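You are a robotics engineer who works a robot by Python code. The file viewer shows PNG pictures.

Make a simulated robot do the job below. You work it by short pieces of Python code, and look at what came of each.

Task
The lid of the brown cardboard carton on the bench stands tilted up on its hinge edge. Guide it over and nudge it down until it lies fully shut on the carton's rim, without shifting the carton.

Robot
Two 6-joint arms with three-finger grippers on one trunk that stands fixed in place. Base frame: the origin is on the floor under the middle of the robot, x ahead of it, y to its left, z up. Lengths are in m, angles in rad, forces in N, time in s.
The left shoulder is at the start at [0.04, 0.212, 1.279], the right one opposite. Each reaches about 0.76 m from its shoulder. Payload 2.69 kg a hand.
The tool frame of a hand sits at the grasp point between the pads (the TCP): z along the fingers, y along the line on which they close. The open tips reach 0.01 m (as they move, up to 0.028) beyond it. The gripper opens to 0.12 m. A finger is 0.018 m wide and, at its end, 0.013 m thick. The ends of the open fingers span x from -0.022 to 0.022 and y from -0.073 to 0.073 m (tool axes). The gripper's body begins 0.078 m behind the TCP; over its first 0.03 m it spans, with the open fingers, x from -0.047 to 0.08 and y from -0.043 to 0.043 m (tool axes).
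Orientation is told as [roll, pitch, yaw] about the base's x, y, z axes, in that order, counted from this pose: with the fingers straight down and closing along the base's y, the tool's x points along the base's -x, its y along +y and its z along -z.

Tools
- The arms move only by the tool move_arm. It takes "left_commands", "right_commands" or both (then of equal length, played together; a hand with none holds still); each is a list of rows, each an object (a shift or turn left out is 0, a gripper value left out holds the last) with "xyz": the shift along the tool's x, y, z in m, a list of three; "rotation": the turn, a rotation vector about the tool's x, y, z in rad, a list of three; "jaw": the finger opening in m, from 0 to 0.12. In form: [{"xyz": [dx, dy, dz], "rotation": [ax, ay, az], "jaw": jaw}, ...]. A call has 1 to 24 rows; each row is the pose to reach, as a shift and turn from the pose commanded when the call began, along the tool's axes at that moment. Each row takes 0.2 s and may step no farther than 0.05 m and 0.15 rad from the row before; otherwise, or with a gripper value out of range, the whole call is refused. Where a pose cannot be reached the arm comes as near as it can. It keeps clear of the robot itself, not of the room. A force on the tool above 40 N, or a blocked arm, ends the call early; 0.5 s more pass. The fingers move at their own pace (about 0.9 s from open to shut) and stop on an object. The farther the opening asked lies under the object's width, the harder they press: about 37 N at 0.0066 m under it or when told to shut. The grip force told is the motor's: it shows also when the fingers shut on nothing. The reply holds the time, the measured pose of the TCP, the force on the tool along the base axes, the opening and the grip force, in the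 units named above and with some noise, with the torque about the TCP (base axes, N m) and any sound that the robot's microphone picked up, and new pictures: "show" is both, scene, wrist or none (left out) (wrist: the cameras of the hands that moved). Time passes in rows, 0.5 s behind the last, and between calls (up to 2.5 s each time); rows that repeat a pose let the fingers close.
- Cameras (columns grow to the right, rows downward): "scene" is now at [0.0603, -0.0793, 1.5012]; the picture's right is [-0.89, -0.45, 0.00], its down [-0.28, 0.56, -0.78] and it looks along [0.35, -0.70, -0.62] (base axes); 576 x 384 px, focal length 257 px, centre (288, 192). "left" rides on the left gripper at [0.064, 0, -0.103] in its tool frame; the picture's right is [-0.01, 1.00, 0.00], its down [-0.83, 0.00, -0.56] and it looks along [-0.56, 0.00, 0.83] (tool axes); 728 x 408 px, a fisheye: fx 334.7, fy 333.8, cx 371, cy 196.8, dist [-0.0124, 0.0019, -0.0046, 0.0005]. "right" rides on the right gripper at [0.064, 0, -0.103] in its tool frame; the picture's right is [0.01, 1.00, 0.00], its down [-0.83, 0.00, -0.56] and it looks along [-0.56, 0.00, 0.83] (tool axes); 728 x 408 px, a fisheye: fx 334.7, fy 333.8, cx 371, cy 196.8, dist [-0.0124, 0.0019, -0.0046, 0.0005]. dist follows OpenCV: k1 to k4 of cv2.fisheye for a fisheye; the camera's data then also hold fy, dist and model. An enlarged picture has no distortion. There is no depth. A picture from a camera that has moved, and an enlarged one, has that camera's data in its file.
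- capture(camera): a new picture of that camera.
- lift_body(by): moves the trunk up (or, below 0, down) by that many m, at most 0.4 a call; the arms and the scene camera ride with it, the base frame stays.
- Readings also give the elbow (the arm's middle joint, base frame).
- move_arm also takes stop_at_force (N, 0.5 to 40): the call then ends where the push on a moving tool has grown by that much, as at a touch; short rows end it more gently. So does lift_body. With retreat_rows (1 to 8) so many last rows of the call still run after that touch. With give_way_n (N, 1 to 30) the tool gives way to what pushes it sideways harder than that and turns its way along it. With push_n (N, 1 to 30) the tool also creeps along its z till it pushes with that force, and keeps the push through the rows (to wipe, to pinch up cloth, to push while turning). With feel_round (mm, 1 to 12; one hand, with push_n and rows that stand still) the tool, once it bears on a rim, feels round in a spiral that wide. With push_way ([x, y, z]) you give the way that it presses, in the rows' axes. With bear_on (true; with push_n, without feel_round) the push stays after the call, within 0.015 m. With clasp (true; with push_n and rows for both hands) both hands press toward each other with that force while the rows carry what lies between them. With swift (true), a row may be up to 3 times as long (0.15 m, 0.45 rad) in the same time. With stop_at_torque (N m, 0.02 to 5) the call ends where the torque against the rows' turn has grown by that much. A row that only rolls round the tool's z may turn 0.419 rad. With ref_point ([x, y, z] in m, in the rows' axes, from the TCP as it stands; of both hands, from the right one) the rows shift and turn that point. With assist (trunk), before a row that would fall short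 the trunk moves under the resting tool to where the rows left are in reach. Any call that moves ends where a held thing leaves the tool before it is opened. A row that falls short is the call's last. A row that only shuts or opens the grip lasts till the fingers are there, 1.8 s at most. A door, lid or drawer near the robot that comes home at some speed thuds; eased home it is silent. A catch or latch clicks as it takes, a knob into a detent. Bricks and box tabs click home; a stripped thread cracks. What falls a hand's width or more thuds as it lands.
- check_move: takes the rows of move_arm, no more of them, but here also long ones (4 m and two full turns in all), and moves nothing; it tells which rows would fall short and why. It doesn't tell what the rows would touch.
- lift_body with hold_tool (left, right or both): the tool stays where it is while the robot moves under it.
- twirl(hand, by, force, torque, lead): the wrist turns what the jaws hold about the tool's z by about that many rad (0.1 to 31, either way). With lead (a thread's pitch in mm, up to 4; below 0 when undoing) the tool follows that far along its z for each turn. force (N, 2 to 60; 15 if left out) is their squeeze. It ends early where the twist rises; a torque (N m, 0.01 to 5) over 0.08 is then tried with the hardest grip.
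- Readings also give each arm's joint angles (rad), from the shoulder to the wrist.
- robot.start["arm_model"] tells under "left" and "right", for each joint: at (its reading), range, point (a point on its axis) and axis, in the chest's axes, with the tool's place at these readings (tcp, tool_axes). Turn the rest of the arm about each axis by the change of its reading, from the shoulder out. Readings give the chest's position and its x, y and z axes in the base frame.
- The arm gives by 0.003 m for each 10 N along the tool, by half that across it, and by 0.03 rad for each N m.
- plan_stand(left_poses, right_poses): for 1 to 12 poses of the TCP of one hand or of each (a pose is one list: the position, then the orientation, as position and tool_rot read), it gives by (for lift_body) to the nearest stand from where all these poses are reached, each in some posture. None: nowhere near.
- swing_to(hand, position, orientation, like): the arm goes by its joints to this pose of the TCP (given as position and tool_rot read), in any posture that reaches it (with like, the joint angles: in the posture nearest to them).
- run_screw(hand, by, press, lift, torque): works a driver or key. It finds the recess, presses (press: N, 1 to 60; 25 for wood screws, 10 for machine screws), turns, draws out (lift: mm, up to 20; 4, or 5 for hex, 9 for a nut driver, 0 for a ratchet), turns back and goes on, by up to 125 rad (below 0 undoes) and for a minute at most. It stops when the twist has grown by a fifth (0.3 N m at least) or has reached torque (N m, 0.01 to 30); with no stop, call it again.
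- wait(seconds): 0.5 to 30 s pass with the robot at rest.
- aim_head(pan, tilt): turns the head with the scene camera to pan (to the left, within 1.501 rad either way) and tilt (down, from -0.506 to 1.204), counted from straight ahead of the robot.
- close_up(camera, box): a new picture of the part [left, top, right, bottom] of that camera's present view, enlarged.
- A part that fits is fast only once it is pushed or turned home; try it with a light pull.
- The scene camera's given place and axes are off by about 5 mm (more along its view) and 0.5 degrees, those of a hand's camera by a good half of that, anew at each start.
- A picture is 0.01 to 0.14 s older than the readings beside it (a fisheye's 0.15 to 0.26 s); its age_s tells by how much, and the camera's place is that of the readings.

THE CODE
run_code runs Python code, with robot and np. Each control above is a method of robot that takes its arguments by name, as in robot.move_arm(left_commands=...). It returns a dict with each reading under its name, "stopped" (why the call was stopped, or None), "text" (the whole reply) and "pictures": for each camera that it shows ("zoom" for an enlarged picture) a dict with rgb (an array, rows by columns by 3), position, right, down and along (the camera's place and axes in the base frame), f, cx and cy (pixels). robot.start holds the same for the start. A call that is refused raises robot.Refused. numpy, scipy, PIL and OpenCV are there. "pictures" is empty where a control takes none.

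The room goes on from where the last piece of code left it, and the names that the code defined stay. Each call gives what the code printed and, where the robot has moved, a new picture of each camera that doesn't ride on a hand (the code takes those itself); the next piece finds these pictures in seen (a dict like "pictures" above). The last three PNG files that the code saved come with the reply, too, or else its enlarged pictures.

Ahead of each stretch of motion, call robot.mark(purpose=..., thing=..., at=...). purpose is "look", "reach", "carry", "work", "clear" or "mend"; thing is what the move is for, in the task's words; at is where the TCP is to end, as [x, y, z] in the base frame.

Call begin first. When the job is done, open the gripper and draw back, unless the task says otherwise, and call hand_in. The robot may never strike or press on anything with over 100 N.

Request:
begin()

```text
The code runs in /workdir/runs/start0.
t: 0.0
left_position: [0.552, 0.2115, 1.0522]
left_tool_rot: [0.0, 0.001, -0.001]
left_force: [-0.2, 0.2, 0.5]
left_wrist_torque: [-0.02, -0.04, 0.02]
left_width: 0.1198
left_finger_force: 0.0
left_joint angles: [1.197, 0.0, 0.0, 0.805, 0.0, -2.0, 0.0]
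left_elbow: [0.3252, 0.2114, 1.1978]
right_position: [0.324, -0.4026, 1.2876]
right_tool_rot: [0.002, 0.0, 0.001]
right_force: [0.5, 0.7, 0.0]
right_wrist_torque: [-0.02, -0.01, 0.0]
right_width: 0.12
right_finger_force: 0.0
right_joint angles: [-0.065, 2.485, 0.0, 1.609, 2.484, -1.475, 0.023]
right_elbow: [0.0828, -0.3887, 1.5077]
trunk travel left (down, up): [-0.406, 0.091]
chest position: [-0.0002, -0.001, 1.2798]
chest axes: [[1.0, 0.0002, -0.0002], [-0.0002, 1.0, 0.0001], [0.0002, -0.0001, 1.0]]
head pan, tilt: [-1.103, 0.674]
at 0 s; pictures: scene
```

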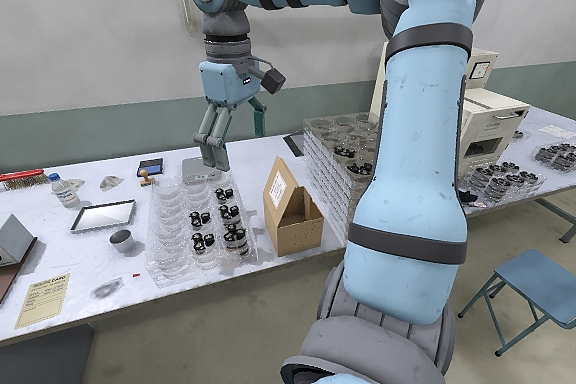

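```python
from PIL import Image
s=robot.start
print({k:v for k,v in s.items() if k not in('pictures','text')})
p=s['pictures']['scene']
print({k:v for k,v in p.items() if k!='rgb'})
z=robot.close_up(camera='scene',box=[240,145,350,265])
Z=z['pictures']['zoom']
print({k:v for k,v in Z.items() if k!='rgb'},Z['rgb'].shape)
Image.fromarray(Z['rgb']).save('z1.png')
r=robot.capture(camera='right')
R0=r['pictures']['right']
print({k:v for k,v in R0.items() if k!='rgb'})
Image.fromarray(R0['rgb']).save('r0.png')
```

```text
{'stopped': None, 't': 0.0, 'left_position': [0.552, 0.2115, 1.0522], 'left_tool_rot': [0.0, 0.001, -0.001], 'left_force': [-0.2, 0.2, 0.5], 'left_wrist_torque': [-0.02, -0.04, 0.02], 'left_width': 0.1198, 'left_finger_force': 0.0, 'left_joint angles': [1.197, 0.0, 0.0, 0.805, 0.0, -2.0, 0.0], 'left_elbow': [0.3252, 0.2114, 1.1978], 'right_position': [0.324, -0.4026, 1.2876], 'right_tool_rot': [0.002, 0.0, 0.001], 'right_force': [0.5, 0.7, 0.0], 'right_wrist_torque': [-0.02, -0.01, 0.0], 'right_width': 0.12, 'right_finger_force': 0.0, 'right_joint angles': [-0.065, 2.485, 0.0, 1.609, 2.484, -1.475, 0.023], 'right_elbow': [0.0828, -0.3887, 1.5077], 'trunk travel left (down, up)': [-0.406, 0.091], 'chest position': [-0.0002, -0.001, 1.2798], 'chest axes': [[1.0, 0.0002, -0.0002], [-0.0002, 1.0, 0.0001], [0.0002, -0.0001, 1.0]], 'head pan, tilt': [-1.103, 0.674], 'arm_model': {'left': {'at': [1.19695, -0.00017, 0.0, 0.80407, -0.00052, -2.00102, -0.0007], 'range': [[-1.15192, 2.96706], [-0.40143, 2.56563], [0.0, 0.0], [0.03491, 2.51327], [-2.86234, 2.86234], [-2.00713, 2.00713], [-3.00197, 3.00197]], 'point': [[0.0398, 0.1475, 0.0001], [0.0398, 0.2122, 0.0001], [0.1216, 0.2122, -0.032], [0.3228, 0.2121, -0.0811], [0.4038, 0.2121, -0.0744], [0.5514, 0.2121, -0.0067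], [0.5514, 0.2121, -0.0617]], 'axis': [[0.0, -1.0, 0.0001], [0.3651, 0.0001, 0.931], [0.0, 0.0, 0.0], [-0.0001, -1.0, 0.0002], [-0.9088, 0.0001, -0.4172], [0.0001, -1.0, -0.0003], [-0.0002, -0.0003, 1.0]], 'slides': [False, False, False, False, False, False, False], 'tcp': [0.5515, 0.2122, -0.2271], 'tool_axes': [[-1.0, 0.0007, -0.0002], [0.0007, 1.0, 0.0003], [0.0002, 0.0003, -1.0]]}, 'right': {'at': [-0.06493, 2.48587, 0.0, 1.60919, 2.48413, -1.47498, 0.02321], 'range': [[-1.15192, 2.96706], [-0.40143, 2.56563], [0.0, 0.0], [0.03491, 2.51327], [-2.86234, 2.86234], [-2.00713, 2.00713], [-3.00197, 3.00197]], 'point': [[0.0398, -0.1472, 0.0001], [0.0398, -0.2119, 0.0001], [0.0443, -0.2655, 0.0697], [0.0825, -0.3906, 0.2302], [0.161, -0.4057, 0.2448], [0.3227, -0.4019, 0.2293], [0.3227, -0.4019, 0.1743]], 'axis': [[0.0, -1.0, 0.0001], [-0.9979, 0.0, 0.0648], [0.0, 0.0, 0.0], [0.0395, 0.7927, 0.6083], [0.9952, 0.0234, -0.0951], [0.0235, -0.9997, 0.0], [0.0005, 0.0, -1.0]], 'slides': [False, False, False, False, False, False, False], 'tcp': [0.3228, -0.4019, 0.0089], 'tool_axes': [[-1.0, -0.0004, -0.0005], [-0.0004, 1.0, 0.0], [0.0005, 0.0, -1.0]]}}}
{'position': array([ 0.0603, -0.0793,  1.5012]), 'right': array([-8.924e-01, -4.513e-01,  1.000e-04]), 'down': array([-0.2818,  0.5571, -0.7812]), 'along': array([ 0.3524, -0.6972, -0.6243]), 'f': 257.0, 'cx': 288.0, 'cy': 192.0, 'age_s': 0.1}
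{'position': array([ 0.0603, -0.0793,  1.5012]), 'right': array([-8.924e-01, -4.513e-01,  1.000e-04]), 'down': array([-0.2818,  0.5571, -0.7812]), 'along': array([ 0.3524, -0.6972, -0.6243]), 'f': 822.3, 'cx': 265.6, 'cy': 150.4, 'age_s': 0.1} (384, 576, 3)
{'position': array([ 0.2598, -0.4028,  1.3914]), 'right': array([-4.6e-03,  1.0e+00, -6.0e-04]), 'down': array([0.8315, 0.0041, 0.5556]), 'along': array([ 0.5556,  0.002 , -0.8315]), 'f': 334.7, 'cx': 371.0, 'cy': 196.8, 'fy': 333.8, 'dist': array([-0.0124,  0.0019, -0.0046,  0.0005]), 'model': 'fisheye', 'age_s': 0.222}
at 0 s; pictures: z1.png, r0.png
```

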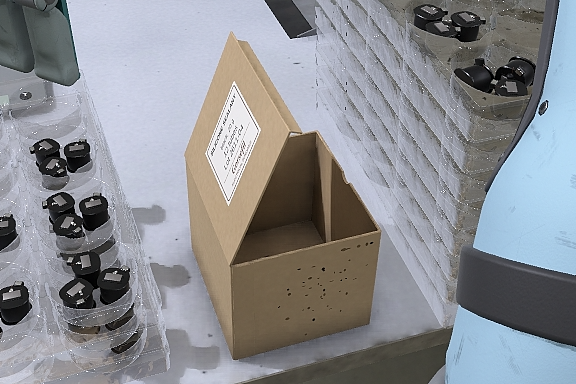

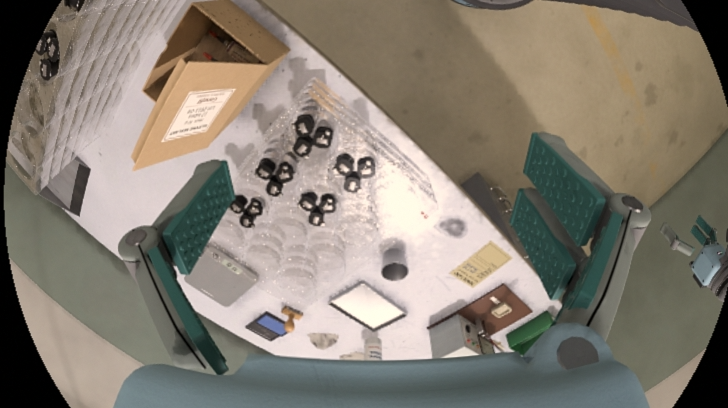

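```python
def info(P): print({k:v for k,v in P.items() if k!='rgb'},P['rgb'].shape)
def save(P,name,sc=2):
    im=Image.fromarray(P['rgb']); im.resize((im.width*sc,im.height*sc),Image.LANCZOS).save(name)
ZS=robot.close_up(camera='scene',box=[250,150,340,262])['pictures']['zoom']; info(ZS); save(ZS,'zs.png')
ZR=robot.close_up(camera='right',box=[115,0,305,175])['pictures']['zoom']; info(ZR); save(ZR,'zr.png')
ZS2=robot.close_up(camera='scene',box=[255,150,330,220])['pictures']['zoom']; info(ZS2); save(ZS2,'zs2.png')
```

```text
{'position': array([ 0.0603, -0.0793,  1.5012]), 'right': array([-8.924e-01, -4.513e-01,  1.000e-04]), 'down': array([-0.2818,  0.5571, -0.7812]), 'along': array([ 0.3524, -0.6972, -0.6243]), 'f': 881.0, 'cx': 264.0, 'cy': 144.0, 'age_s': 0.1} (384, 576, 3)
{'position': array([ 0.2598, -0.4028,  1.3914]), 'right': array([-4.6e-03,  1.0e+00, -6.0e-04]), 'down': array([0.8315, 0.0041, 0.5556]), 'along': array([ 0.5556,  0.002 , -0.8315]), 'f': 744.1, 'cx': 876.8, 'cy': 726.5, 'age_s': 0.222} (728, 728, 3)
{'position': array([ 0.0603, -0.0793,  1.5012]), 'right': array([-8.924e-01, -4.513e-01,  1.000e-04]), 'down': array([-0.2818,  0.5571, -0.7812]), 'along': array([ 0.3524, -0.6972, -0.6243]), 'f': 1409.6, 'cx': 263.3, 'cy': 230.4, 'age_s': 0.1} (384, 576, 3)
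at 0 s; pictures: zs.png, zr.png, zs2.png
```

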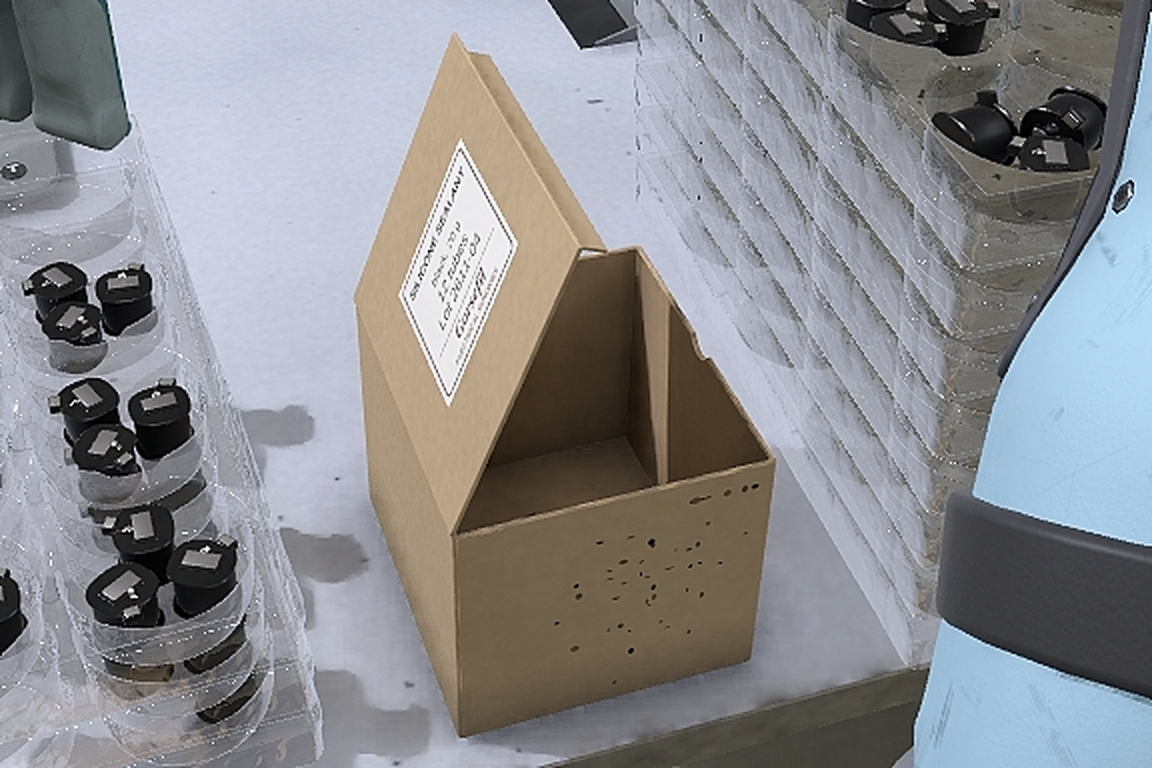

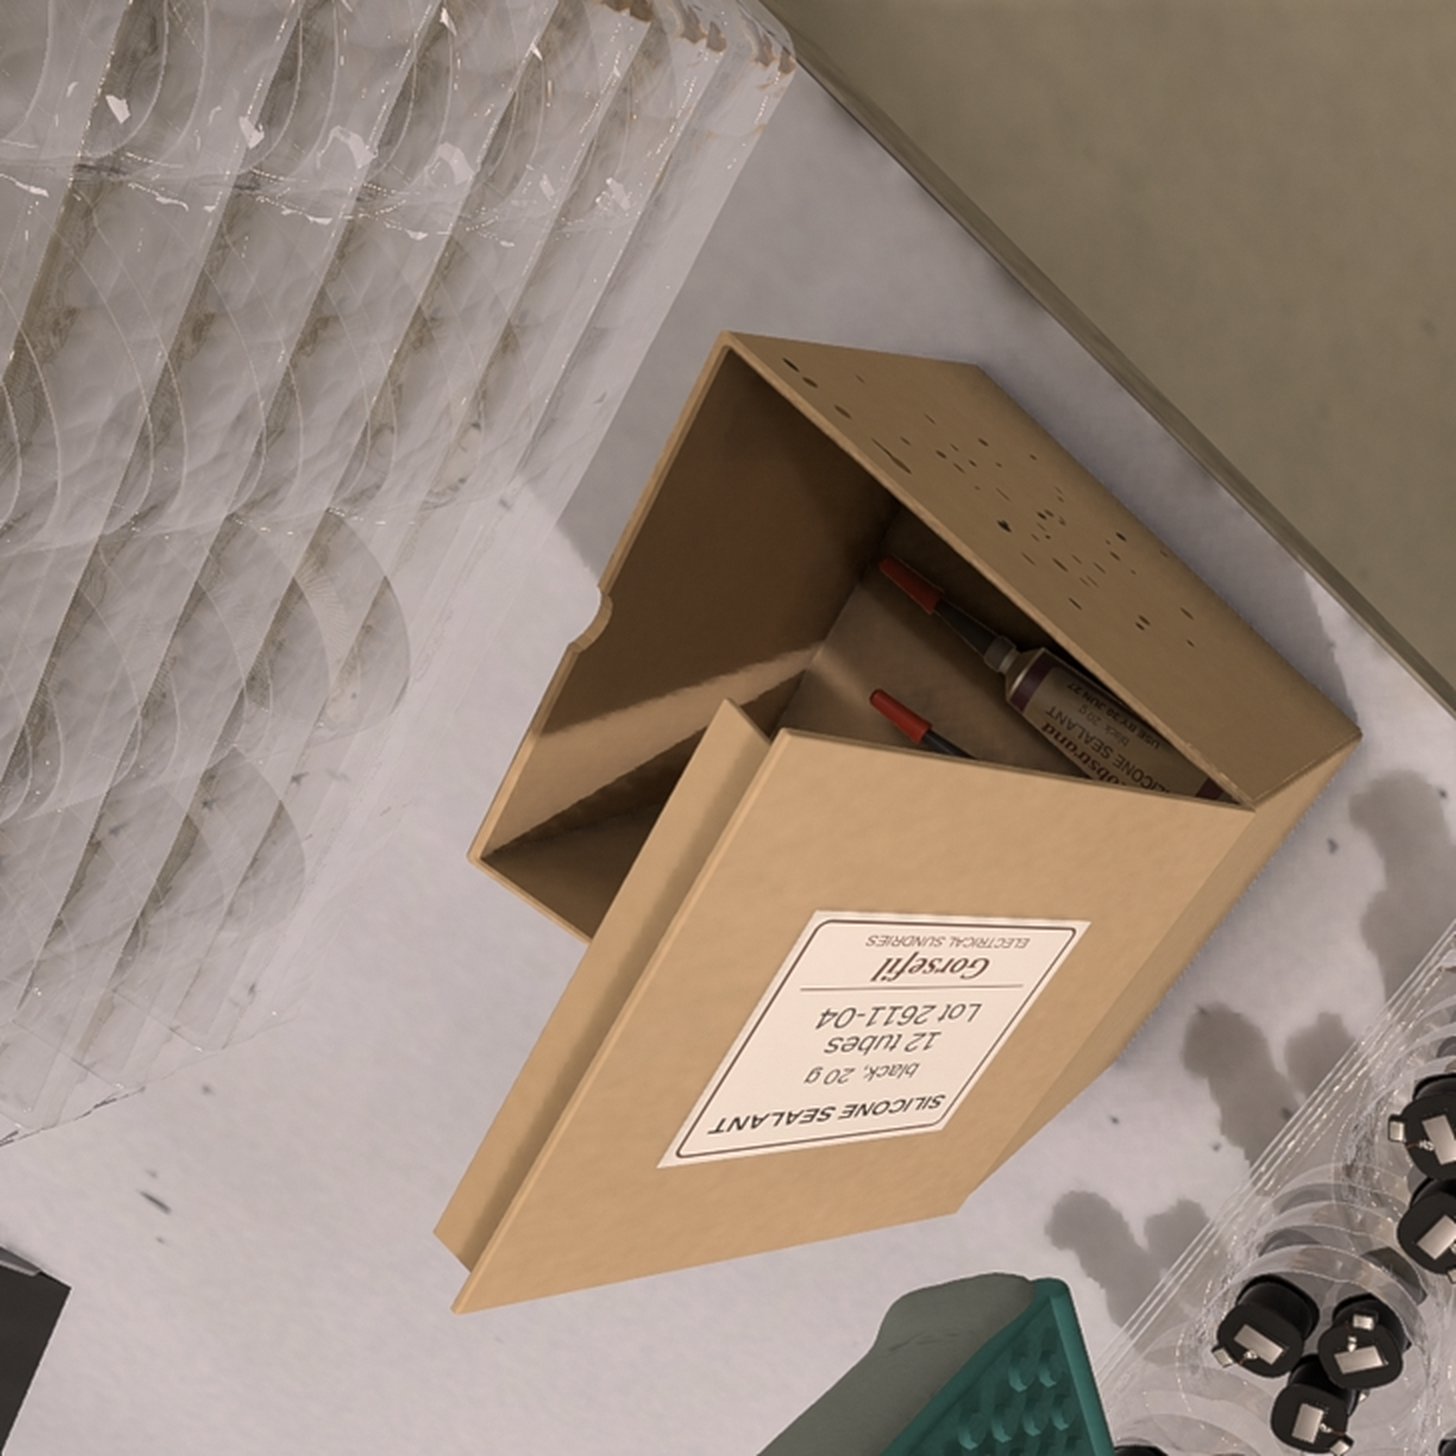

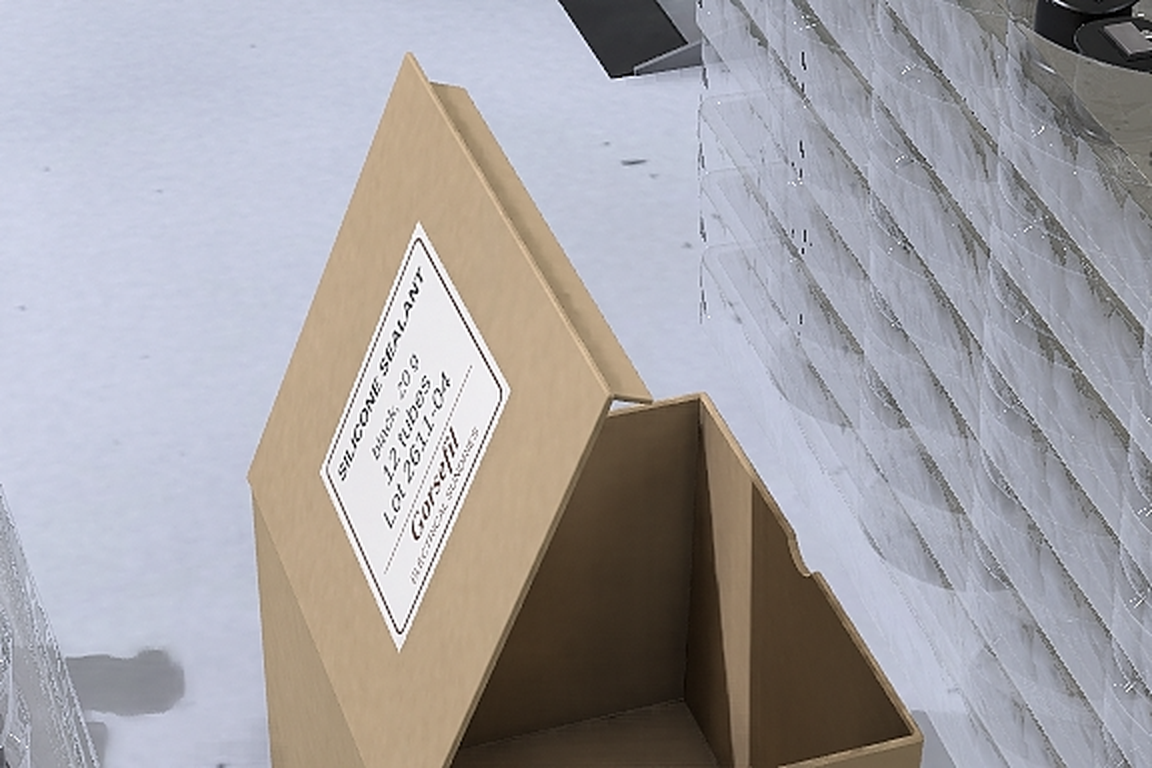

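```python
def ray(P,u,v,sc=2):
    u=(u+0.5)/sc-0.5; v=(v+0.5)/sc-0.5
    d=P['along']+P['right']*(u-P['cx'])/P['f']+P['down']*(v-P['cy'])/P['f']
    return np.array(P['position']),d/np.linalg.norm(d)
def tri(rs):
    A=np.zeros((3,3));b=np.zeros(3)
    for o,d in rs:
        M=np.eye(3)-np.outer(d,d);A+=M;b+=M@o
    x=np.linalg.solve(A,b)
    return x,[np.linalg.norm(np.cross(x-o,d)) for o,d in rs]
pts={'hinge_near':((455,533),(1254,808)),'hinge_far':((355,300),(957,1212)),
'lid_near':((580,249),(785,731)),'lid_far':((455,33),(455,1311)),
'front_near':((774,460),(726,332)),'front_far':((639,247),(469,857)),
'bot_hn':((462,737),(1361,736)),'bot_fn':((751,659),(978,365)),
'flap_near':((607,250),(727,699)),'flap_far':((488,55),(434,1231)),
'lab1':((460,139),(658,1166)),'lab2':((518,244),(815,911)),'lab3':((448,407),(1090,922)),'lab4':((399,295),(946,1129))}
X={}
for k,(a,b) in pts.items():
    x,e=tri([ray(ZS,*a),ray(ZR,*b)]);X[k]=x;print(k,x.round(4),np.round(e,4))
for a,b in[('hinge_near','hinge_far'),('lid_near','lid_far'),('front_near','front_far'),('hinge_near','front_near'),('hinge_far','front_far'),('hinge_near','lid_near'),('hinge_far','lid_far'),('hinge_near','bot_hn'),('front_near','bot_fn'),('lid_near','flap_near')]:
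    d=X[b]-X[a];print(a,b,d.round(4),np.linalg.norm(d).round(4))
```

```text
hinge_near [ 0.3417 -0.5523  0.9216] [0.0048 0.0048]
hinge_far [ 0.4725 -0.6799  0.9171] [0.0055 0.0055]
lid_near [ 0.3035 -0.6001  1.0618] [0.0034 0.0034]
lid_far [ 0.4357 -0.7319  1.0601] [0.0047 0.0047]
front_near [ 0.2313 -0.671   0.9113] [0.0031 0.0031]
front_far [ 0.3624 -0.8067  0.9019] [0.0036 0.0036]
bot_hn [ 0.3435 -0.5544  0.771 ] [0.005 0.005]
bot_fn [ 0.2312 -0.669   0.7674] [0.0041 0.0041]
flap_near [ 0.2988 -0.6162  1.0517] [0.0037 0.0037]
flap_far [ 0.4199 -0.7376  1.0485] [0.0041 0.0041]
lab1 [ 0.4077 -0.6849  1.0344] [0.0043 0.0043]
lab2 [ 0.3444 -0.6223  1.0356] [0.0041 0.0041]
lab3 [ 0.3671 -0.5947  0.953 ] [0.0043 0.0043]
lab4 [ 0.4276 -0.653   0.9557] [0.0051 0.0051]
hinge_near hinge_far [ 0.1308 -0.1276 -0.0045] 0.1827
lid_near lid_far [ 0.1322 -0.1318 -0.0017] 0.1867
front_near front_far [ 0.131  -0.1357 -0.0094] 0.1889
hinge_near front_near [-0.1104 -0.1186 -0.0103] 0.1624
hinge_far front_far [-0.1101 -0.1267 -0.0152] 0.1686
hinge_near lid_near [-0.0382 -0.0477  0.1402] 0.1529
hinge_far lid_far [-0.0368 -0.0519  0.143 ] 0.1565
hinge_near bot_hn [ 0.0018 -0.002  -0.1506] 0.1506
front_near bot_fn [-1.000e-04  2.000e-03 -1.439e-01] 0.1439
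lid_near flap_near [-0.0047 -0.0161 -0.0101] 0.0196
at 0 s; pictures: none, as the robot has not moved
```

```python
from scipy.optimize import least_squares
from scipy.spatial.transform import Rotation as Rot
def proj(P,x,dp=np.zeros(3),dr=np.zeros(3),sc=2):
    Rm=Rot.from_rotvec(dr).as_matrix()
    d=x-(np.array(P['position'])+dp)
    a=d@(Rm@P['along'])
    u=P['cx']+P['f']*(d@(Rm@P['right']))/a; v=P['cy']+P['f']*(d@(Rm@P['down']))/a
    return np.array([(u+0.5)*sc-0.5,(v+0.5)*sc-0.5])
def model(q):
    x,y,z,yaw,L,W,H,th=q[:8]
    o=np.array([x,y,z]);h=np.array([np.cos(yaw),np.sin(yaw),0]);f=np.array([np.sin(yaw),-np.cos(yaw),0]);up=np.array([0,0,1.])
    l=f*np.cos(th)+up*np.sin(th); n=-f*np.sin(th)+up*np.cos(th)
    t=0.002
    return {'hinge_near':o,'hinge_far':o+L*h+n*t,'lid_near':o+W*l+n*t,'lid_far':o+W*l+L*h+n*t,'front_near':o+W*f,'front_far':o+W*f+L*h,'bot_hn':o-H*up,'bot_fn':o+W*f-H*up}
free=['lab1','lab2','lab3','lab4','flap_near','flap_far']
def res(q):
    m=model(q); r=[]
    for i,k in enumerate(free): m[k]=q[20+3*i:23+3*i]
    for k in m:
        r+=list((proj(ZS,m[k],q[8:11],q[11:14])-pts[k][0])/2)
        r+=list((proj(ZR,m[k],q[14:17],q[17:20])-pts[k][1])/3)
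    r+=list(q[8:11]/0.005)+list(q[11:14]/0.008)+list(q[14:17]/0.003)+list(q[17:20]/0.005)
    return np.array(r)
q0=np.r_[0.34,-0.55,0.92,-0.78,0.185,0.16,0.147,1.15,np.zeros(12),np.concatenate([X[k] for k in free])]
so=least_squares(res,q0); q=so.x
cov=np.linalg.inv(so.jac.T@so.jac)
print(q[:20].round(4)); print(np.sqrt(np.diag(cov))[:8].round(4)); print(so.fun.round(1))
for k,v in model(q).items(): print(k,v.round(4))
print(q[20:].reshape(-1,3).round(4))
ZH=robot.close_up(camera='scene',box=[180,90,290,180])['pictures']['zoom']; info(ZH); save(ZH,'zh.png')
ZT=robot.close_up(camera='scene',box=[255,90,405,270])['pictures']['zoom']; info(ZT); save(ZT,'zt.png')
```

```text
[ 3.414e-01 -5.516e-01  9.309e-01 -7.790e-01  1.764e-01  1.568e-01
  1.426e-01  1.190e+00  3.000e-03  1.700e-03  5.000e-04 -8.200e-03
 -1.600e-03  4.200e-03 -1.100e-03 -6.000e-04 -2.000e-04 -7.200e-03
  4.600e-03 -3.000e-04]
[0.0038 0.0049 0.0086 0.0047 0.003  0.0026 0.0026 0.0049]
[-0.7  0.9 -0.5  0.4 -0.4 -0.2 -0.3  0.2 -0.1 -0.5  0.8  0.3  0.2  1.9
  0.5 -1.4  1.  -0.7 -0.8 -0.3  0.3 -1.5 -1.   1.1 -0.7 -0.3  1.1 -0.1
  0.2  0.  -0.1 -0.2  0.1 -0.   0.1  0.1 -0.1  0.  -0.  -0.   0.3 -0.
  0.2  0.2 -0.2 -0.  -0.1 -0.1 -0.4  0.1 -0.2 -0.2  0.3 -0.1  0.1  0.1
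  0.6  0.3  0.1 -1.  -0.2  0.5 -0.4 -0.2 -0.1 -1.4  0.9 -0.1]
hinge_near [ 0.3414 -0.5516  0.9309]
hinge_far [ 0.4682 -0.6743  0.9316]
lid_near [ 0.3017 -0.5918  1.0772]
lid_far [ 0.4273 -0.7157  1.0772]
front_near [ 0.2312 -0.6632  0.9309]
front_far [ 0.3568 -0.7872  0.9309]
bot_hn [ 0.3414 -0.5516  0.7883]
bot_fn [ 0.2312 -0.6632  0.7883]
[[ 0.4016 -0.6727  1.0521]
 [ 0.3415 -0.6144  1.0507]
 [ 0.3646 -0.5907  0.9665]
 [ 0.4234 -0.6466  0.9705]
 [ 0.2972 -0.6078  1.067 ]
 [ 0.4107 -0.7179  1.0706]]
{'position': array([ 0.0603, -0.0793,  1.5012]), 'right': array([-8.924e-01, -4.513e-01,  1.000e-04]), 'down': array([-0.2818,  0.5571, -0.7812]), 'along': array([ 0.3524, -0.6972, -0.6243]), 'f': 1096.3, 'cx': 514.1, 'cy': 435.2, 'age_s': 0.1} (384, 576, 3)
{'position': array([ 0.0603, -0.0793,  1.5012]), 'right': array([-8.924e-01, -4.513e-01,  1.000e-04]), 'down': array([-0.2818,  0.5571, -0.7812]), 'along': array([ 0.3524, -0.6972, -0.6243]), 'f': 548.2, 'cx': 198.4, 'cy': 217.6, 'age_s': 0.1} (384, 576, 3)
at 0 s; pictures: zh.png, zt.png
```

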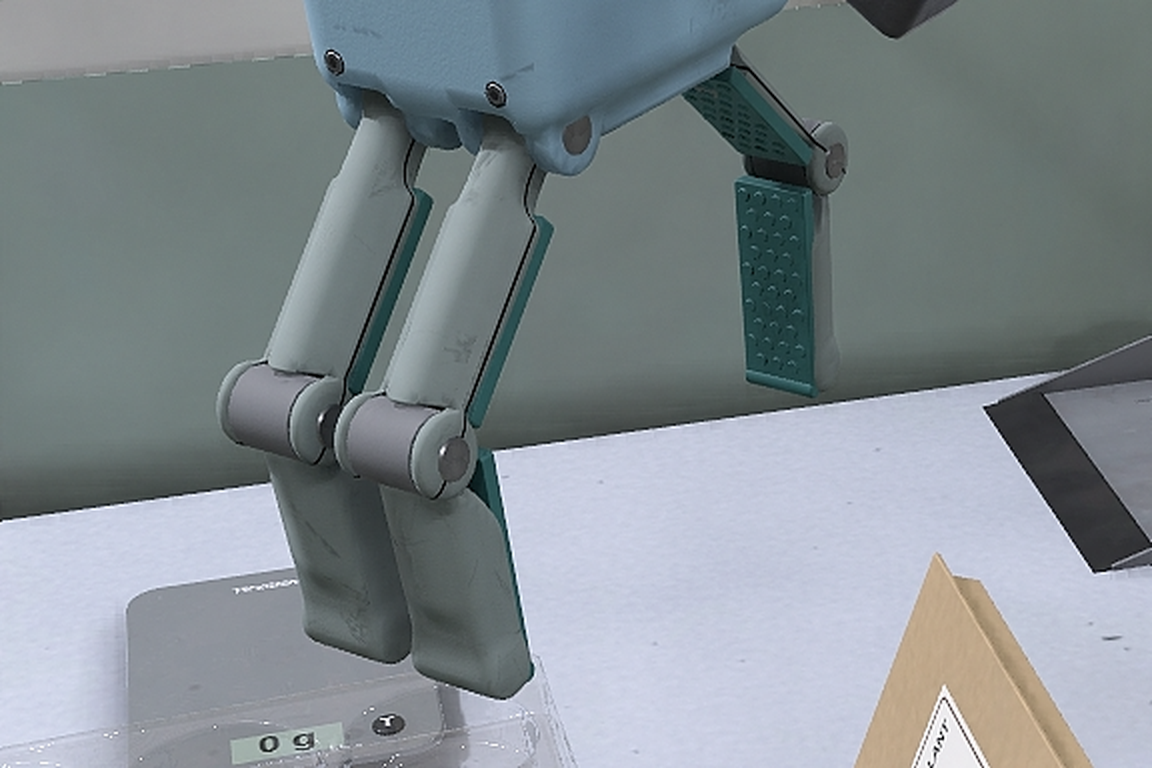

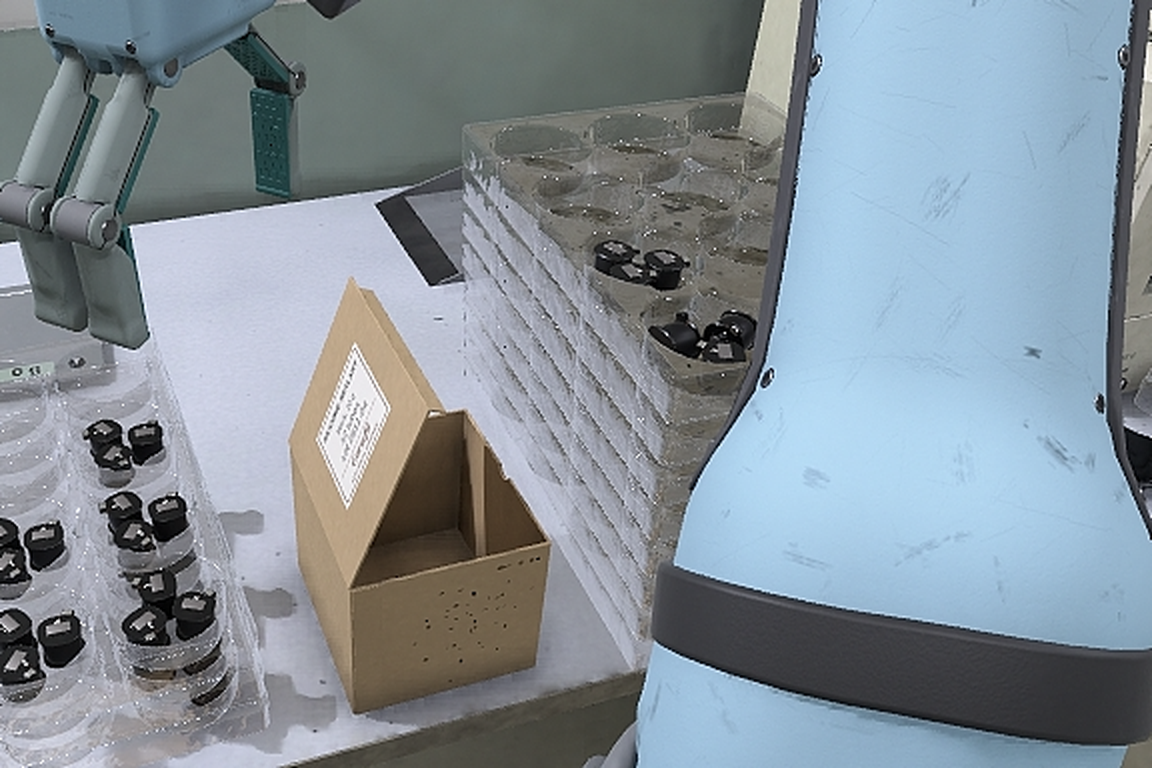

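```python
up=np.array([0,0,1.])
def frame(q):
    yaw=q[3];return q[:3].copy(),np.array([np.cos(yaw),np.sin(yaw),0]),np.array([np.sin(yaw),-np.cos(yaw),0])
o,h,f=frame(q);L,W,H,th0=q[4:8]
def rayc(P,u,v,dp,dr,sc=2):
    a,d=ray(P,u,v,sc);return a+dp,Rot.from_rotvec(dr).apply(d)
def onz(r,z): return r[0]+r[1]*(z-r[0][2])/r[1][2]
def loc(x): return np.array([(x-o)@h,(x-o)@f,x[2]])
b1=onz(rayc(ZT,632,672,q[8:11],q[11:14]),o[2]-H);b2=onz(rayc(ZT,466,385,q[8:11],q[11:14]),o[2]-H)
print('stack base',loc(b1),loc(b2))
for zz in(1.0,1.05,1.1,1.15): print(zz,loc(onz(rayc(ZT,464,127,q[8:11],q[11:14]),zz)),loc(onz(rayc(ZT,672,378,q[8:11],q[11:14]),zz)))
am=robot.start['arm_model']['right'];chest=np.array(robot.start['chest position'])
def fk(j):
    T=np.eye(4);P=[]
    for i in range(7):
        ax=np.array(am['axis'][i]);pt=np.array(am['point'][i])
        P.append((T@np.r_[pt,1])[:3]+chest)
        if np.linalg.norm(ax)<.5: continue
        Rm=Rot.from_rotvec(ax*(j[i]-am['at'][i])).as_matrix();M=np.eye(4);M[:3,:3]=Rm;M[:3,3]=pt-Rm@pt;T=T@M
    return (T@np.r_[am['tcp'],1])[:3]+chest,T[:3,:3]@np.array(am['tool_axes']).T,P
def ik(p,Rm,j0):
    def r(j):
        a,b,_=fk(j);return np.r_[a-p,0.3*Rot.from_matrix(b@Rm.T).as_rotvec(),1e-4*(j-j0)]
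    s=least_squares(r,j0);return s.x,np.linalg.norm(s.fun[:6])
R00=np.diag([-1.,1,-1])
def Rof(rpy): return Rot.from_euler('xyz',rpy).as_matrix()@R00
def rpy(Rm): return Rot.from_matrix(Rm@R00.T).as_euler('xyz')
def orient(tf,thh,yaw):
    # lean toward h by thh, then about the hinge axis toward f by tf
    B=Rot.from_euler('z',yaw).as_matrix()@R00
    R1=Rot.from_rotvec(np.cross(-up,h)*thh).as_matrix();R2=Rot.from_rotvec(np.cross(-up,f)*tf).as_matrix()
    return R2@R1@B
d2r=np.pi/180
for yaw in(q[3],0,q[3]+np.pi/2):
  for thh in (15,25):
    j=np.array(am['at']);print('yaw',yaw,'thh',thh)
    for a,tf in((85,30),(68,30),(45,23),(20,15),(0,10)):
        Rm=orient(tf*d2r,thh*d2r,yaw);tip=o+h*L/2+0.135*(f*np.cos(a*d2r)+up*np.sin(a*d2r))
        p=tip-Rm[:,2]*0.028
        j,e=ik(p,Rm,j);print(a,p.round(3),j.round(2),round(e,4),fk(j)[2][3].round(2))
```

```text
stack base [-0.03037246  0.22986696  0.78832107] [0.39339371 0.24661633 0.78832107]
1.0 [0.59802413 0.31387236 1.        ] [0.07717702 0.29034521 1.        ]
1.05 [0.48550576 0.26844222 1.05      ] [0.01657068 0.24725998 1.05      ]
1.1 [0.3729874  0.22301208 1.1       ] [-0.04403565  0.20417476  1.1       ]
1.15 [0.26046903 0.17758194 1.15      ] [-0.10464199  0.16108953  1.15      ]
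yaw -0.7790090127267288 thh 15
85 [ 0.4   -0.607  1.089] [-0.97  2.43 -0.    1.1   2.01 -1.06  0.71] 0.0 [ 0.24 -0.4   1.38]
68 [ 0.373 -0.635  1.079] [-0.93  2.32 -0.    1.14  1.9  -1.04  0.71] 0.0 [ 0.22 -0.43  1.38]
45 [ 0.339 -0.669  1.051] [-0.86  2.12 -0.    1.14  1.84 -0.95  0.62] 0.0 [ 0.17 -0.46  1.36]
20 [ 0.315 -0.694  1.003] [-0.94  1.99 -0.    1.03  2.01 -0.79  0.41] 0.0 [ 0.15 -0.48  1.33]
0 [ 0.307 -0.701  0.958] [-1.21  2.01 -0.    0.89  2.45 -0.63  0.12] 0.0 [ 0.17 -0.48  1.3 ]
yaw -0.7790090127267288 thh 25
85 [ 0.396 -0.605  1.087] [-0.83  2.35 -0.    1.41  1.61 -0.97  1.05] 0.0 [ 0.21 -0.42  1.4 ]
68 [ 0.369 -0.632  1.078] [-0.76  2.21 -0.    1.44  1.47 -0.99  1.03] 0.0 [ 0.18 -0.45  1.39]
45 [ 0.336 -0.666  1.05 ] [-0.61  1.93 -0.    1.43  1.32 -0.98  0.92] 0.0 [ 0.12 -0.49  1.35]
20 [ 0.311 -0.691  1.002] [-0.51  1.69 -0.    1.32  1.26 -0.9   0.75] 0.0 [ 0.08 -0.5   1.3 ]
0 [ 0.304 -0.698  0.956] [-0.87  1.79  0.    1.2   1.58 -0.53  0.7 ] 0.0 [ 0.11 -0.5   1.3 ]
yaw 0 thh 15
85 [ 0.4   -0.607  1.089] [-0.97  2.43 -0.    1.1   2.01 -1.06 -0.07] 0.0 [ 0.24 -0.4   1.38]
68 [ 0.373 -0.635  1.079] [-0.93  2.32 -0.    1.14  1.9  -1.04 -0.07] 0.0 [ 0.22 -0.43  1.38]
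45 [ 0.339 -0.669  1.051] [-0.86  2.12 -0.    1.14  1.84 -0.95 -0.16] 0.0 [ 0.17 -0.46  1.36]
20 [ 0.315 -0.694  1.003] [-0.94  1.99 -0.    1.03  2.01 -0.79 -0.37] 0.0 [ 0.15 -0.48  1.33]
0 [ 0.307 -0.701  0.958] [-1.21  2.01 -0.    0.89  2.45 -0.63 -0.66] 0.0 [ 0.17 -0.48  1.3 ]
yaw 0 thh 25
85 [ 0.396 -0.605  1.087] [-0.83  2.35  0.    1.41  1.61 -0.97  0.27] 0.0 [ 0.21 -0.42  1.4 ]
68 [ 0.369 -0.632  1.078] [-0.76  2.21  0.    1.44  1.47 -0.99  0.25] 0.0 [ 0.18 -0.45  1.39]
45 [ 0.336 -0.666  1.05 ] [-0.61  1.93  0.    1.43  1.32 -0.98  0.14] 0.0 [ 0.12 -0.49  1.35]
20 [ 0.311 -0.691  1.002] [-0.51  1.69 -0.    1.32  1.26 -0.9  -0.03] 0.0 [ 0.08 -0.5   1.3 ]
0 [ 0.304 -0.698  0.956] [-0.87  1.79  0.    1.2   1.58 -0.53 -0.08] 0.0 [ 0.11 -0.5   1.3 ]
yaw 0.7917873140681677 thh 15
85 [ 0.4   -0.607  1.089] [-0.97  2.43 -0.    1.1   2.01 -1.06 -0.86] 0.0 [ 0.24 -0.4   1.38]
68 [ 0.373 -0.635  1.079] [-0.93  2.32 -0.    1.14  1.9  -1.04 -0.86] 0.0 [ 0.22 -0.43  1.38]
45 [ 0.339 -0.669  1.051] [-0.86  2.12 -0.    1.14  1.84 -0.95 -0.95] 0.0 [ 0.17 -0.46  1.36]
20 [ 0.315 -0.694  1.003] [-0.94  1.99 -0.    1.03  2.01 -0.79 -1.16] 0.0 [ 0.15 -0.48  1.33]
0 [ 0.307 -0.701  0.958] [-1.21  2.01 -0.    0.89  2.45 -0.63 -1.45] 0.0 [ 0.17 -0.48  1.3 ]
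yaw 0.7917873140681677 thh 25
85 [ 0.396 -0.605  1.087] [-0.83  2.35  0.    1.41  1.61 -0.97 -0.53] 0.0 [ 0.21 -0.42  1.4 ]
68 [ 0.369 -0.632  1.078] [-0.76  2.21  0.    1.44  1.47 -0.99 -0.54] 0.0 [ 0.18 -0.45  1.39]
45 [ 0.336 -0.666  1.05 ] [-0.61  1.93  0.    1.43  1.32 -0.98 -0.65] 0.0 [ 0.12 -0.49  1.35]
20 [ 0.311 -0.691  1.002] [-0.51  1.69  0.    1.32  1.26 -0.9  -0.82] 0.0 [ 0.08 -0.5   1.3 ]
0 [ 0.304 -0.698  0.956] [-0.87  1.79 -0.    1.2   1.58 -0.53 -0.87] 0.0 [ 0.11 -0.5   1.3 ]
at 0 s; pictures: none, as the robot has not moved
```

```python
def smin(j):
    p0,R0_,_=fk(j);J=[]
    for i in(0,1,3,4,5,6):
        jj=j.copy();jj[i]+=1e-5;p1,R1,_=fk(jj);J.append(np.r_[(p1-p0),0.3*Rot.from_matrix(R1@R0_.T).as_rotvec()]/1e-5)
    return np.linalg.svd(np.array(J))[1][-1]
yaw=q[3]
for thh,tf0,tf1 in((5,35,30),(10,35,25),(10,35,35),(15,35,20),(15,30,30),(15,40,30),(20,35,25),(0,40,40)):
    j=np.array(am['at']);print('thh',thh,tf0,tf1)
    for a in(85,68,45,20,0,-4):
        tf=tf1+(tf0-tf1)*np.clip(a/68,0,1)
        Rm=orient(tf*d2r,thh*d2r,yaw);tip=o+h*L/2+0.135*(f*np.cos(a*d2r)+up*np.sin(a*d2r))
        p=tip-Rm[:,2]*0.028
        j,e=ik(p,Rm,j);print(' ',a,p.round(3),j.round(2),round(e,4),round(smin(j),3))
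```

```text
thh 5 35 30
  85 [ 0.405 -0.609  1.088] [-1.32  2.54 -0.    0.5   2.37 -1.38  0.36] 0.0 0.023
  68 [ 0.378 -0.636  1.079] [-1.26  2.45  0.    0.63  2.29 -1.29  0.38] 0.0 0.031
  45 [ 0.346 -0.669  1.05 ] [-1.28  2.34  0.    0.66  2.27 -1.17  0.35] 0.0 0.031
  20 [ 0.324 -0.692  1.001] [-1.47  2.3   0.    0.53  2.43 -1.08  0.25] 0.0 0.022
  0 [ 0.317 -0.698  0.955] [-1.81  2.32 -0.    0.21  2.76 -1.11  0.11] 0.0025 0.0
  -4 [ 0.318 -0.698  0.946] [-1.83  2.32 -0.    0.21  2.77 -1.09  0.12] 0.0045 0.0
thh 10 35 25
  85 [ 0.404 -0.607  1.088] [-1.14  2.51 -0.    0.85  2.17 -1.2   0.56] 0.0 0.046
  68 [ 0.376 -0.635  1.079] [-1.1   2.41 -0.    0.92  2.08 -1.15  0.57] 0.0 0.048
  45 [ 0.344 -0.668  1.05 ] [-1.09  2.28 -0.    0.94  2.03 -1.04  0.53] 0.0 0.044
  20 [ 0.321 -0.691  1.001] [-1.23  2.2  -0.    0.86  2.15 -0.9   0.43] 0.0 0.036
  0 [ 0.314 -0.698  0.956] [-1.45  2.21 -0.    0.73  2.42 -0.8   0.29] 0.0 0.029
  -4 [ 0.314 -0.698  0.946] [-1.5   2.23 -0.    0.69  2.48 -0.79  0.27] 0.0 0.028
thh 10 35 35
  85 [ 0.404 -0.607  1.088] [-1.14  2.51 -0.    0.85  2.17 -1.2   0.56] 0.0 0.046
  68 [ 0.376 -0.635  1.079] [-1.1   2.41 -0.    0.92  2.08 -1.15  0.57] 0.0 0.048
  45 [ 0.345 -0.667  1.049] [-1.13  2.31 -0.    0.93  2.02 -1.06  0.56] 0.0 0.045
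  20 [ 0.323 -0.689  1.   ] [-1.31  2.27 -0.    0.84  2.09 -0.94  0.53] 0.0 0.038
  0 [ 0.317 -0.695  0.953] [-1.55  2.31 -0.    0.68  2.29 -0.86  0.45] 0.0 0.029
  -4 [ 0.317 -0.695  0.944] [-1.6   2.32 -0.    0.64  2.35 -0.85  0.43] 0.0 0.027
thh 15 35 20
  85 [ 0.402 -0.606  1.088] [-1.03  2.48  0.    1.07  2.   -1.1   0.73] 0.0 0.057
  68 [ 0.374 -0.633  1.078] [-0.99  2.37 -0.    1.12  1.88 -1.07  0.74] 0.0 0.056
  45 [ 0.341 -0.667  1.05 ] [-0.95  2.2  -0.    1.14  1.8  -0.97  0.7 ] 0.0 0.05
  20 [ 0.318 -0.691  1.002] [-1.05  2.09 -0.    1.06  1.88 -0.81  0.6 ] 0.0 0.04
  0 [ 0.311 -0.698  0.956] [-1.25  2.1  -0.    0.95  2.17 -0.64  0.43] 0.0 0.031
  -4 [ 0.311 -0.698  0.947] [-1.31  2.11 -0.    0.92  2.23 -0.62  0.4 ] 0.0 0.031
thh 15 30 30
  85 [ 0.4   -0.607  1.089] [-0.97  2.43 -0.    1.1   2.01 -1.06  0.71] 0.0 0.056
  68 [ 0.373 -0.635  1.079] [-0.93  2.32 -0.    1.14  1.9  -1.04  0.71] 0.0 0.055
  45 [ 0.341 -0.667  1.05 ] [-0.95  2.2  -0.    1.14  1.8  -0.97  0.7 ] 0.0 0.05
  20 [ 0.319 -0.689  1.   ] [-1.12  2.16 -0.    1.06  1.84 -0.83  0.68] 0.0 0.043
  0 [ 0.314 -0.695  0.954] [-1.35  2.21 -0.    0.95  2.01 -0.7   0.64] 0.0 0.036
  -4 [ 0.314 -0.695  0.945] [-1.4   2.22 -0.    0.92  2.06 -0.68  0.63] 0.0 0.035
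thh 15 40 30
  85 [ 0.403 -0.605  1.086] [-1.1   2.53 -0.    1.03  1.98 -1.14  0.75] 0.0 0.056
  68 [ 0.376 -0.632  1.077] [-1.06  2.42 -0.    1.09  1.87 -1.1   0.77] 0.0 0.057
  45 [ 0.343 -0.665  1.048] [-1.04  2.27 -0.    1.12  1.78 -1.01  0.76] 0.0 0.053
  20 [ 0.32  -0.688  1.   ] [-1.16  2.19 -0.    1.06  1.82 -0.85  0.72] 0.0 0.044
  0 [ 0.314 -0.695  0.954] [-1.35  2.21 -0.    0.95  2.01 -0.7   0.64] 0.0 0.036
  -4 [ 0.314 -0.695  0.945] [-1.4   2.22 -0.    0.92  2.06 -0.68  0.63] 0.0 0.035
thh 20 35 25
  85 [ 0.4   -0.605  1.087] [-0.95  2.45 -0.    1.24  1.81 -1.03  0.9 ] 0.0 0.063
  68 [ 0.372 -0.632  1.078] [-0.91  2.33  0.    1.28  1.68 -1.03  0.91] 0.0 0.062
  45 [ 0.34  -0.665  1.049] [-0.87  2.15  0.    1.29  1.56 -0.96  0.89] 0.0 0.056
  20 [ 0.317 -0.688  1.   ] [-0.98  2.06  0.    1.22  1.56 -0.8   0.86] 0.0 0.046
  0 [ 0.31  -0.695  0.955] [-1.19  2.09  0.    1.12  1.72 -0.6   0.82] 0.0 0.037
  -4 [ 0.311 -0.695  0.945] [-1.25  2.11  0.    1.1   1.76 -0.57  0.82] 0.0 0.035
thh 0 40 40
  85 [ 0.409 -0.609  1.087] [-1.51  2.58  0.    0.21  2.43 -1.56  0.27] 0.0157 0.0
  68 [ 0.381 -0.637  1.078] [-1.53  2.51  0.    0.21  2.43 -1.51  0.23] 0.0104 0.0
  45 [ 0.35  -0.669  1.048] [-1.6   2.43  0.    0.21  2.46 -1.42  0.2 ] 0.0088 0.0
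  20 [ 0.328 -0.691  0.999] [-1.73  2.38  0.    0.21  2.53 -1.29  0.21] 0.0143 0.0
  0 [ 0.322 -0.697  0.952] [-1.84  2.39  0.    0.21  2.59 -1.2   0.24] 0.0235 0.0
  -4 [ 0.322 -0.697  0.943] [-1.86  2.39  0.    0.21  2.61 -1.18  0.25] 0.0258 0.0
at 0 s; pictures: none, as the robot has not moved
```

```python
rng=np.array(am['range'])
for dz in(0,0.1):
  for thh,tf0,tf1 in((20,20,0),(20,20,10),(15,20,0),(15,20,10),(12,20,10),(25,20,5),(30,20,10)):
    j=np.array(am['at']);print('dz',dz,'thh',thh,tf0,tf1)
    for a in(85,45,20,10,0,-4):
        tf=tf1+(tf0-tf1)*np.clip(a/68,0,1)
        Rm=orient(tf*d2r,thh*d2r,yaw);tip=o+h*L/2+0.135*(f*np.cos(a*d2r)+up*np.sin(a*d2r))
        p=tip-Rm[:,2]*0.028
        j,e=ik(p+dz*up,Rm,j);print(' ',a,j.round(2),round(e,4),round(smin(j),3))
Lc=robot.capture(camera='left')['pictures']['left'];save(Lc,'l.png',1)
```

```text
dz 0 thh 20 20 0
  85 [-0.76  2.27 -0.    1.3   1.83 -0.94  0.82] 0.0 0.057
  45 [-0.55  1.89 -0.    1.27  1.6  -0.96  0.65] 0.0 0.037
  20 [-0.59  1.74 -0.    1.13  1.73 -0.82  0.42] 0.0 0.019
  10 [-0.78  1.77 -0.    1.05  2.   -0.67  0.27] 0.0 0.019
  0 [-1.03  1.84  0.    0.96  2.45 -0.55 -0.01] 0.0 0.019
  -4 [-1.12  1.87 -0.    0.94  2.61 -0.52 -0.1 ] 0.0 0.019
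dz 0 thh 20 20 10
  85 [-0.76  2.27 -0.    1.3   1.83 -0.94  0.82] 0.0 0.057
  45 [-0.62  1.94  0.    1.28  1.59 -0.95  0.7 ] 0.0 0.042
  20 [-0.73  1.85 -0.    1.18  1.66 -0.78  0.58] 0.0 0.03
  10 [-0.87  1.87 -0.    1.13  1.81 -0.66  0.51] 0.0 0.028
  0 [-1.04  1.91 -0.    1.07  2.03 -0.54  0.4 ] 0.0 0.025
  -4 [-1.11  1.94 -0.    1.04  2.13 -0.49  0.36] 0.0 0.024
dz 0 thh 15 20 0
  85 [-0.86  2.32 -0.    1.14  2.05 -1.    0.64] 0.0 0.054
  45 [-0.73  2.01 -0.    1.11  1.91 -0.94  0.47] 0.0 0.039
  20 [-0.88  1.91 -0.    0.96  2.2  -0.79  0.19] 0.0 0.026
  10 [-1.05  1.92 -0.    0.86  2.49 -0.73 -0.01] 0.0 0.023
  0 [-1.27  1.95 -0.    0.75  2.88 -0.71 -0.25] 0.0 0.023
  -4 [-1.35  1.97 -0.    0.72  2.99 -0.7  -0.3 ] 0.0 0.023
dz 0 thh 15 20 10
  85 [-0.86  2.32 -0.    1.14  2.05 -1.    0.64] 0.0 0.054
  45 [-0.77  2.05 -0.    1.12  1.88 -0.94  0.53] 0.0 0.042
  20 [-0.92  1.97 -0.    1.02  2.04 -0.78  0.36] 0.0 0.032
  10 [-1.05  1.98  0.    0.96  2.21 -0.7   0.26] 0.0 0.029
  0 [-1.21  2.01  0.    0.89  2.45 -0.63  0.12] 0.0 0.027
  -4 [-1.27  2.03  0.    0.86  2.54 -0.61  0.08] 0.0 0.026
dz 0 thh 12 20 10
  85 [-0.92  2.35  0.    1.03  2.17 -1.05  0.54] 0.0 0.05
  45 [-0.87  2.1   0.    1.01  2.06 -0.97  0.41] 0.0 0.04
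  20 [-1.04  2.03  0.    0.9   2.26 -0.83  0.23] 0.0 0.031
  10 [-1.17  2.04  0.    0.83  2.44 -0.77  0.11] 0.0 0.028
  0 [-1.33  2.06  0.    0.75  2.67 -0.73 -0.02] 0.0 0.026
  -4 [-1.39  2.08  0.    0.72  2.75 -0.72 -0.05] 0.0 0.026
dz 0 thh 25 20 5
  85 [-0.69  2.22  0.    1.44  1.61 -0.92  0.99] 0.0 0.061
  45 [-0.36  1.74 -0.    1.41  1.28 -1.06  0.77] 0.0 0.023
  20 [-0.34  1.57  0.    1.26  1.28 -0.96  0.6 ] 0.0053 0.0
  10 [-0.44  1.57  0.    1.21  1.37 -0.83  0.57] 0.0025 0.0
  0 [-0.29  1.43  0.    1.16  1.27 -0.88  0.48] 0.0 0.019
  -4 [-0.22  1.37  0.    1.14  1.2  -0.91  0.45] 0.0 0.027
dz 0 thh 30 20 10
  85 [-0.63  2.15 -0.    1.56  1.38 -0.93  1.15] 0.0 0.065
  45 [-0.18  1.57  0.    1.5   1.   -1.21  0.79] 0.0059 0.0
  20 [-0.39  1.57  0.    1.35  1.1  -0.93  0.77] 0.0132 0.0
  10 [-0.49  1.57  0.    1.31  1.13 -0.8   0.78] 0.0092 0.0
  0 [-0.58  1.57  0.    1.3   1.14 -0.69  0.82] 0.0017 0.0
  -4 [-0.42  1.44  0.    1.29  1.04 -0.79  0.74] 0.0 0.019
dz 0.1 thh 20 20 0
  85 [-0.56  2.33 -0.    1.21  1.93 -1.16  0.63] 0.0 0.061
  45 [-0.28  1.95 -0.    1.23  1.64 -1.23  0.51] 0.0 0.042
  20 [ 0.13  1.57  0.    1.15  1.3  -1.4   0.35] 0.0013 0.0
  10 [ 0.04  1.57  0.    1.08  1.41 -1.29  0.29] 0.0055 0.0
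  0 [-0.07  1.57  0.    1.02  1.53 -1.18  0.24] 0.0069 0.0
  -4 [-0.11  1.57  0.    1.02  1.55 -1.15  0.25] 0.0063 0.0
dz 0.1 thh 20 20 10
  85 [-0.56  2.33 -0.    1.21  1.93 -1.16  0.63] 0.0 0.061
  45 [-0.33  1.98 -0.    1.25  1.63 -1.22  0.55] 0.0 0.046
  20 [-0.18  1.75 -0.    1.22  1.44 -1.24  0.48] 0.0 0.022
  10 [-0.12  1.65 -0.    1.21  1.36 -1.25  0.45] 0.0 0.01
  0 [-0.08  1.57  0.    1.19  1.3  -1.24  0.42] 0.0002 0.0
  -4 [-0.21  1.63  0.    1.19  1.39 -1.14  0.45] 0.0 0.007
dz 0.1 thh 15 20 0
  85 [-0.68  2.37  0.    1.03  2.11 -1.24  0.48] 0.0 0.054
  45 [-0.47  2.06  0.    1.06  1.9  -1.21  0.38] 0.0 0.043
  20 [-0.42  1.87  0.    0.98  1.88 -1.15  0.25] 0.0 0.028
  10 [-0.45  1.82  0.    0.94  1.94 -1.1   0.18] 0.0 0.023
  0 [-0.54  1.8   0.    0.89  2.06 -1.03  0.1 ] 0.0 0.02
  -4 [-0.59  1.81  0.    0.89  2.1  -0.99  0.09] 0.0 0.02
dz 0.1 thh 15 20 10
  85 [-0.68  2.37  0.    1.03  2.11 -1.24  0.48] 0.0 0.054
  45 [-0.51  2.09  0.    1.08  1.87 -1.21  0.42] 0.0 0.046
  20 [-0.49  1.93  0.    1.05  1.8  -1.13  0.36] 0.0 0.035
  10 [-0.53  1.89  0.    1.04  1.82 -1.08  0.34] 0.0 0.031
  0 [-0.6   1.87  0.    1.02  1.88 -1.    0.31] 0.0 0.029
  -4 [-0.64  1.88  0.    1.02  1.91 -0.97  0.31] 0.0 0.029
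dz 0.1 thh 12 20 10
  85 [-0.76  2.4  -0.    0.9   2.21 -1.3   0.39] 0.0 0.048
  45 [-0.62  2.14 -0.    0.95  2.01 -1.23  0.32] 0.0 0.043
  20 [-0.64  2.   -0.    0.93  2.   -1.14  0.26] 0.0 0.034
  10 [-0.69  1.97 -0.    0.91  2.04 -1.08  0.22] 0.0 0.031
  0 [-0.76  1.96 -0.    0.89  2.11 -1.01  0.19] 0.0 0.029
  -4 [-0.81  1.96 -0.    0.89  2.14 -0.98  0.18] 0.0 0.029
dz 0.1 thh 25 20 5
  85 [-0.47  2.27 -0.    1.37  1.75 -1.12  0.77] 0.0 0.065
  45 [-0.08  1.81  0.    1.39  1.35 -1.32  0.61] 0.0 0.03
  20 [ 0.09  1.57 -0.    1.23  1.21 -1.36  0.43] 0.0147 0.0
  10 [ 0.    1.57 -0.    1.17  1.29 -1.25  0.4 ] 0.019 0.0
  0 [-0.1   1.57 -0.    1.12  1.38 -1.14  0.38] 0.0203 0.0
  -4 [-0.14  1.57 -0.    1.13  1.39 -1.1   0.39] 0.0194 0.0
dz 0.1 thh 30 20 10
  85 [-0.38  2.21 -0.    1.51  1.56 -1.12  0.9 ] 0.0 0.068
  45 [ 0.21  1.57 -0.    1.5   1.02 -1.53  0.58] 0.005 0.0
  20 [ 0.05  1.57 -0.    1.32  1.11 -1.32  0.52] 0.0268 0.0
  10 [-0.05  1.57 -0.    1.27  1.16 -1.21  0.52] 0.0304 0.0
  0 [-0.15  1.57 -0.    1.24  1.21 -1.1   0.54] 0.0309 0.0
  -4 [-0.19  1.57 -0.    1.24  1.21 -1.06  0.56] 0.0296 0.0
at 0 s; pictures: l.png
```

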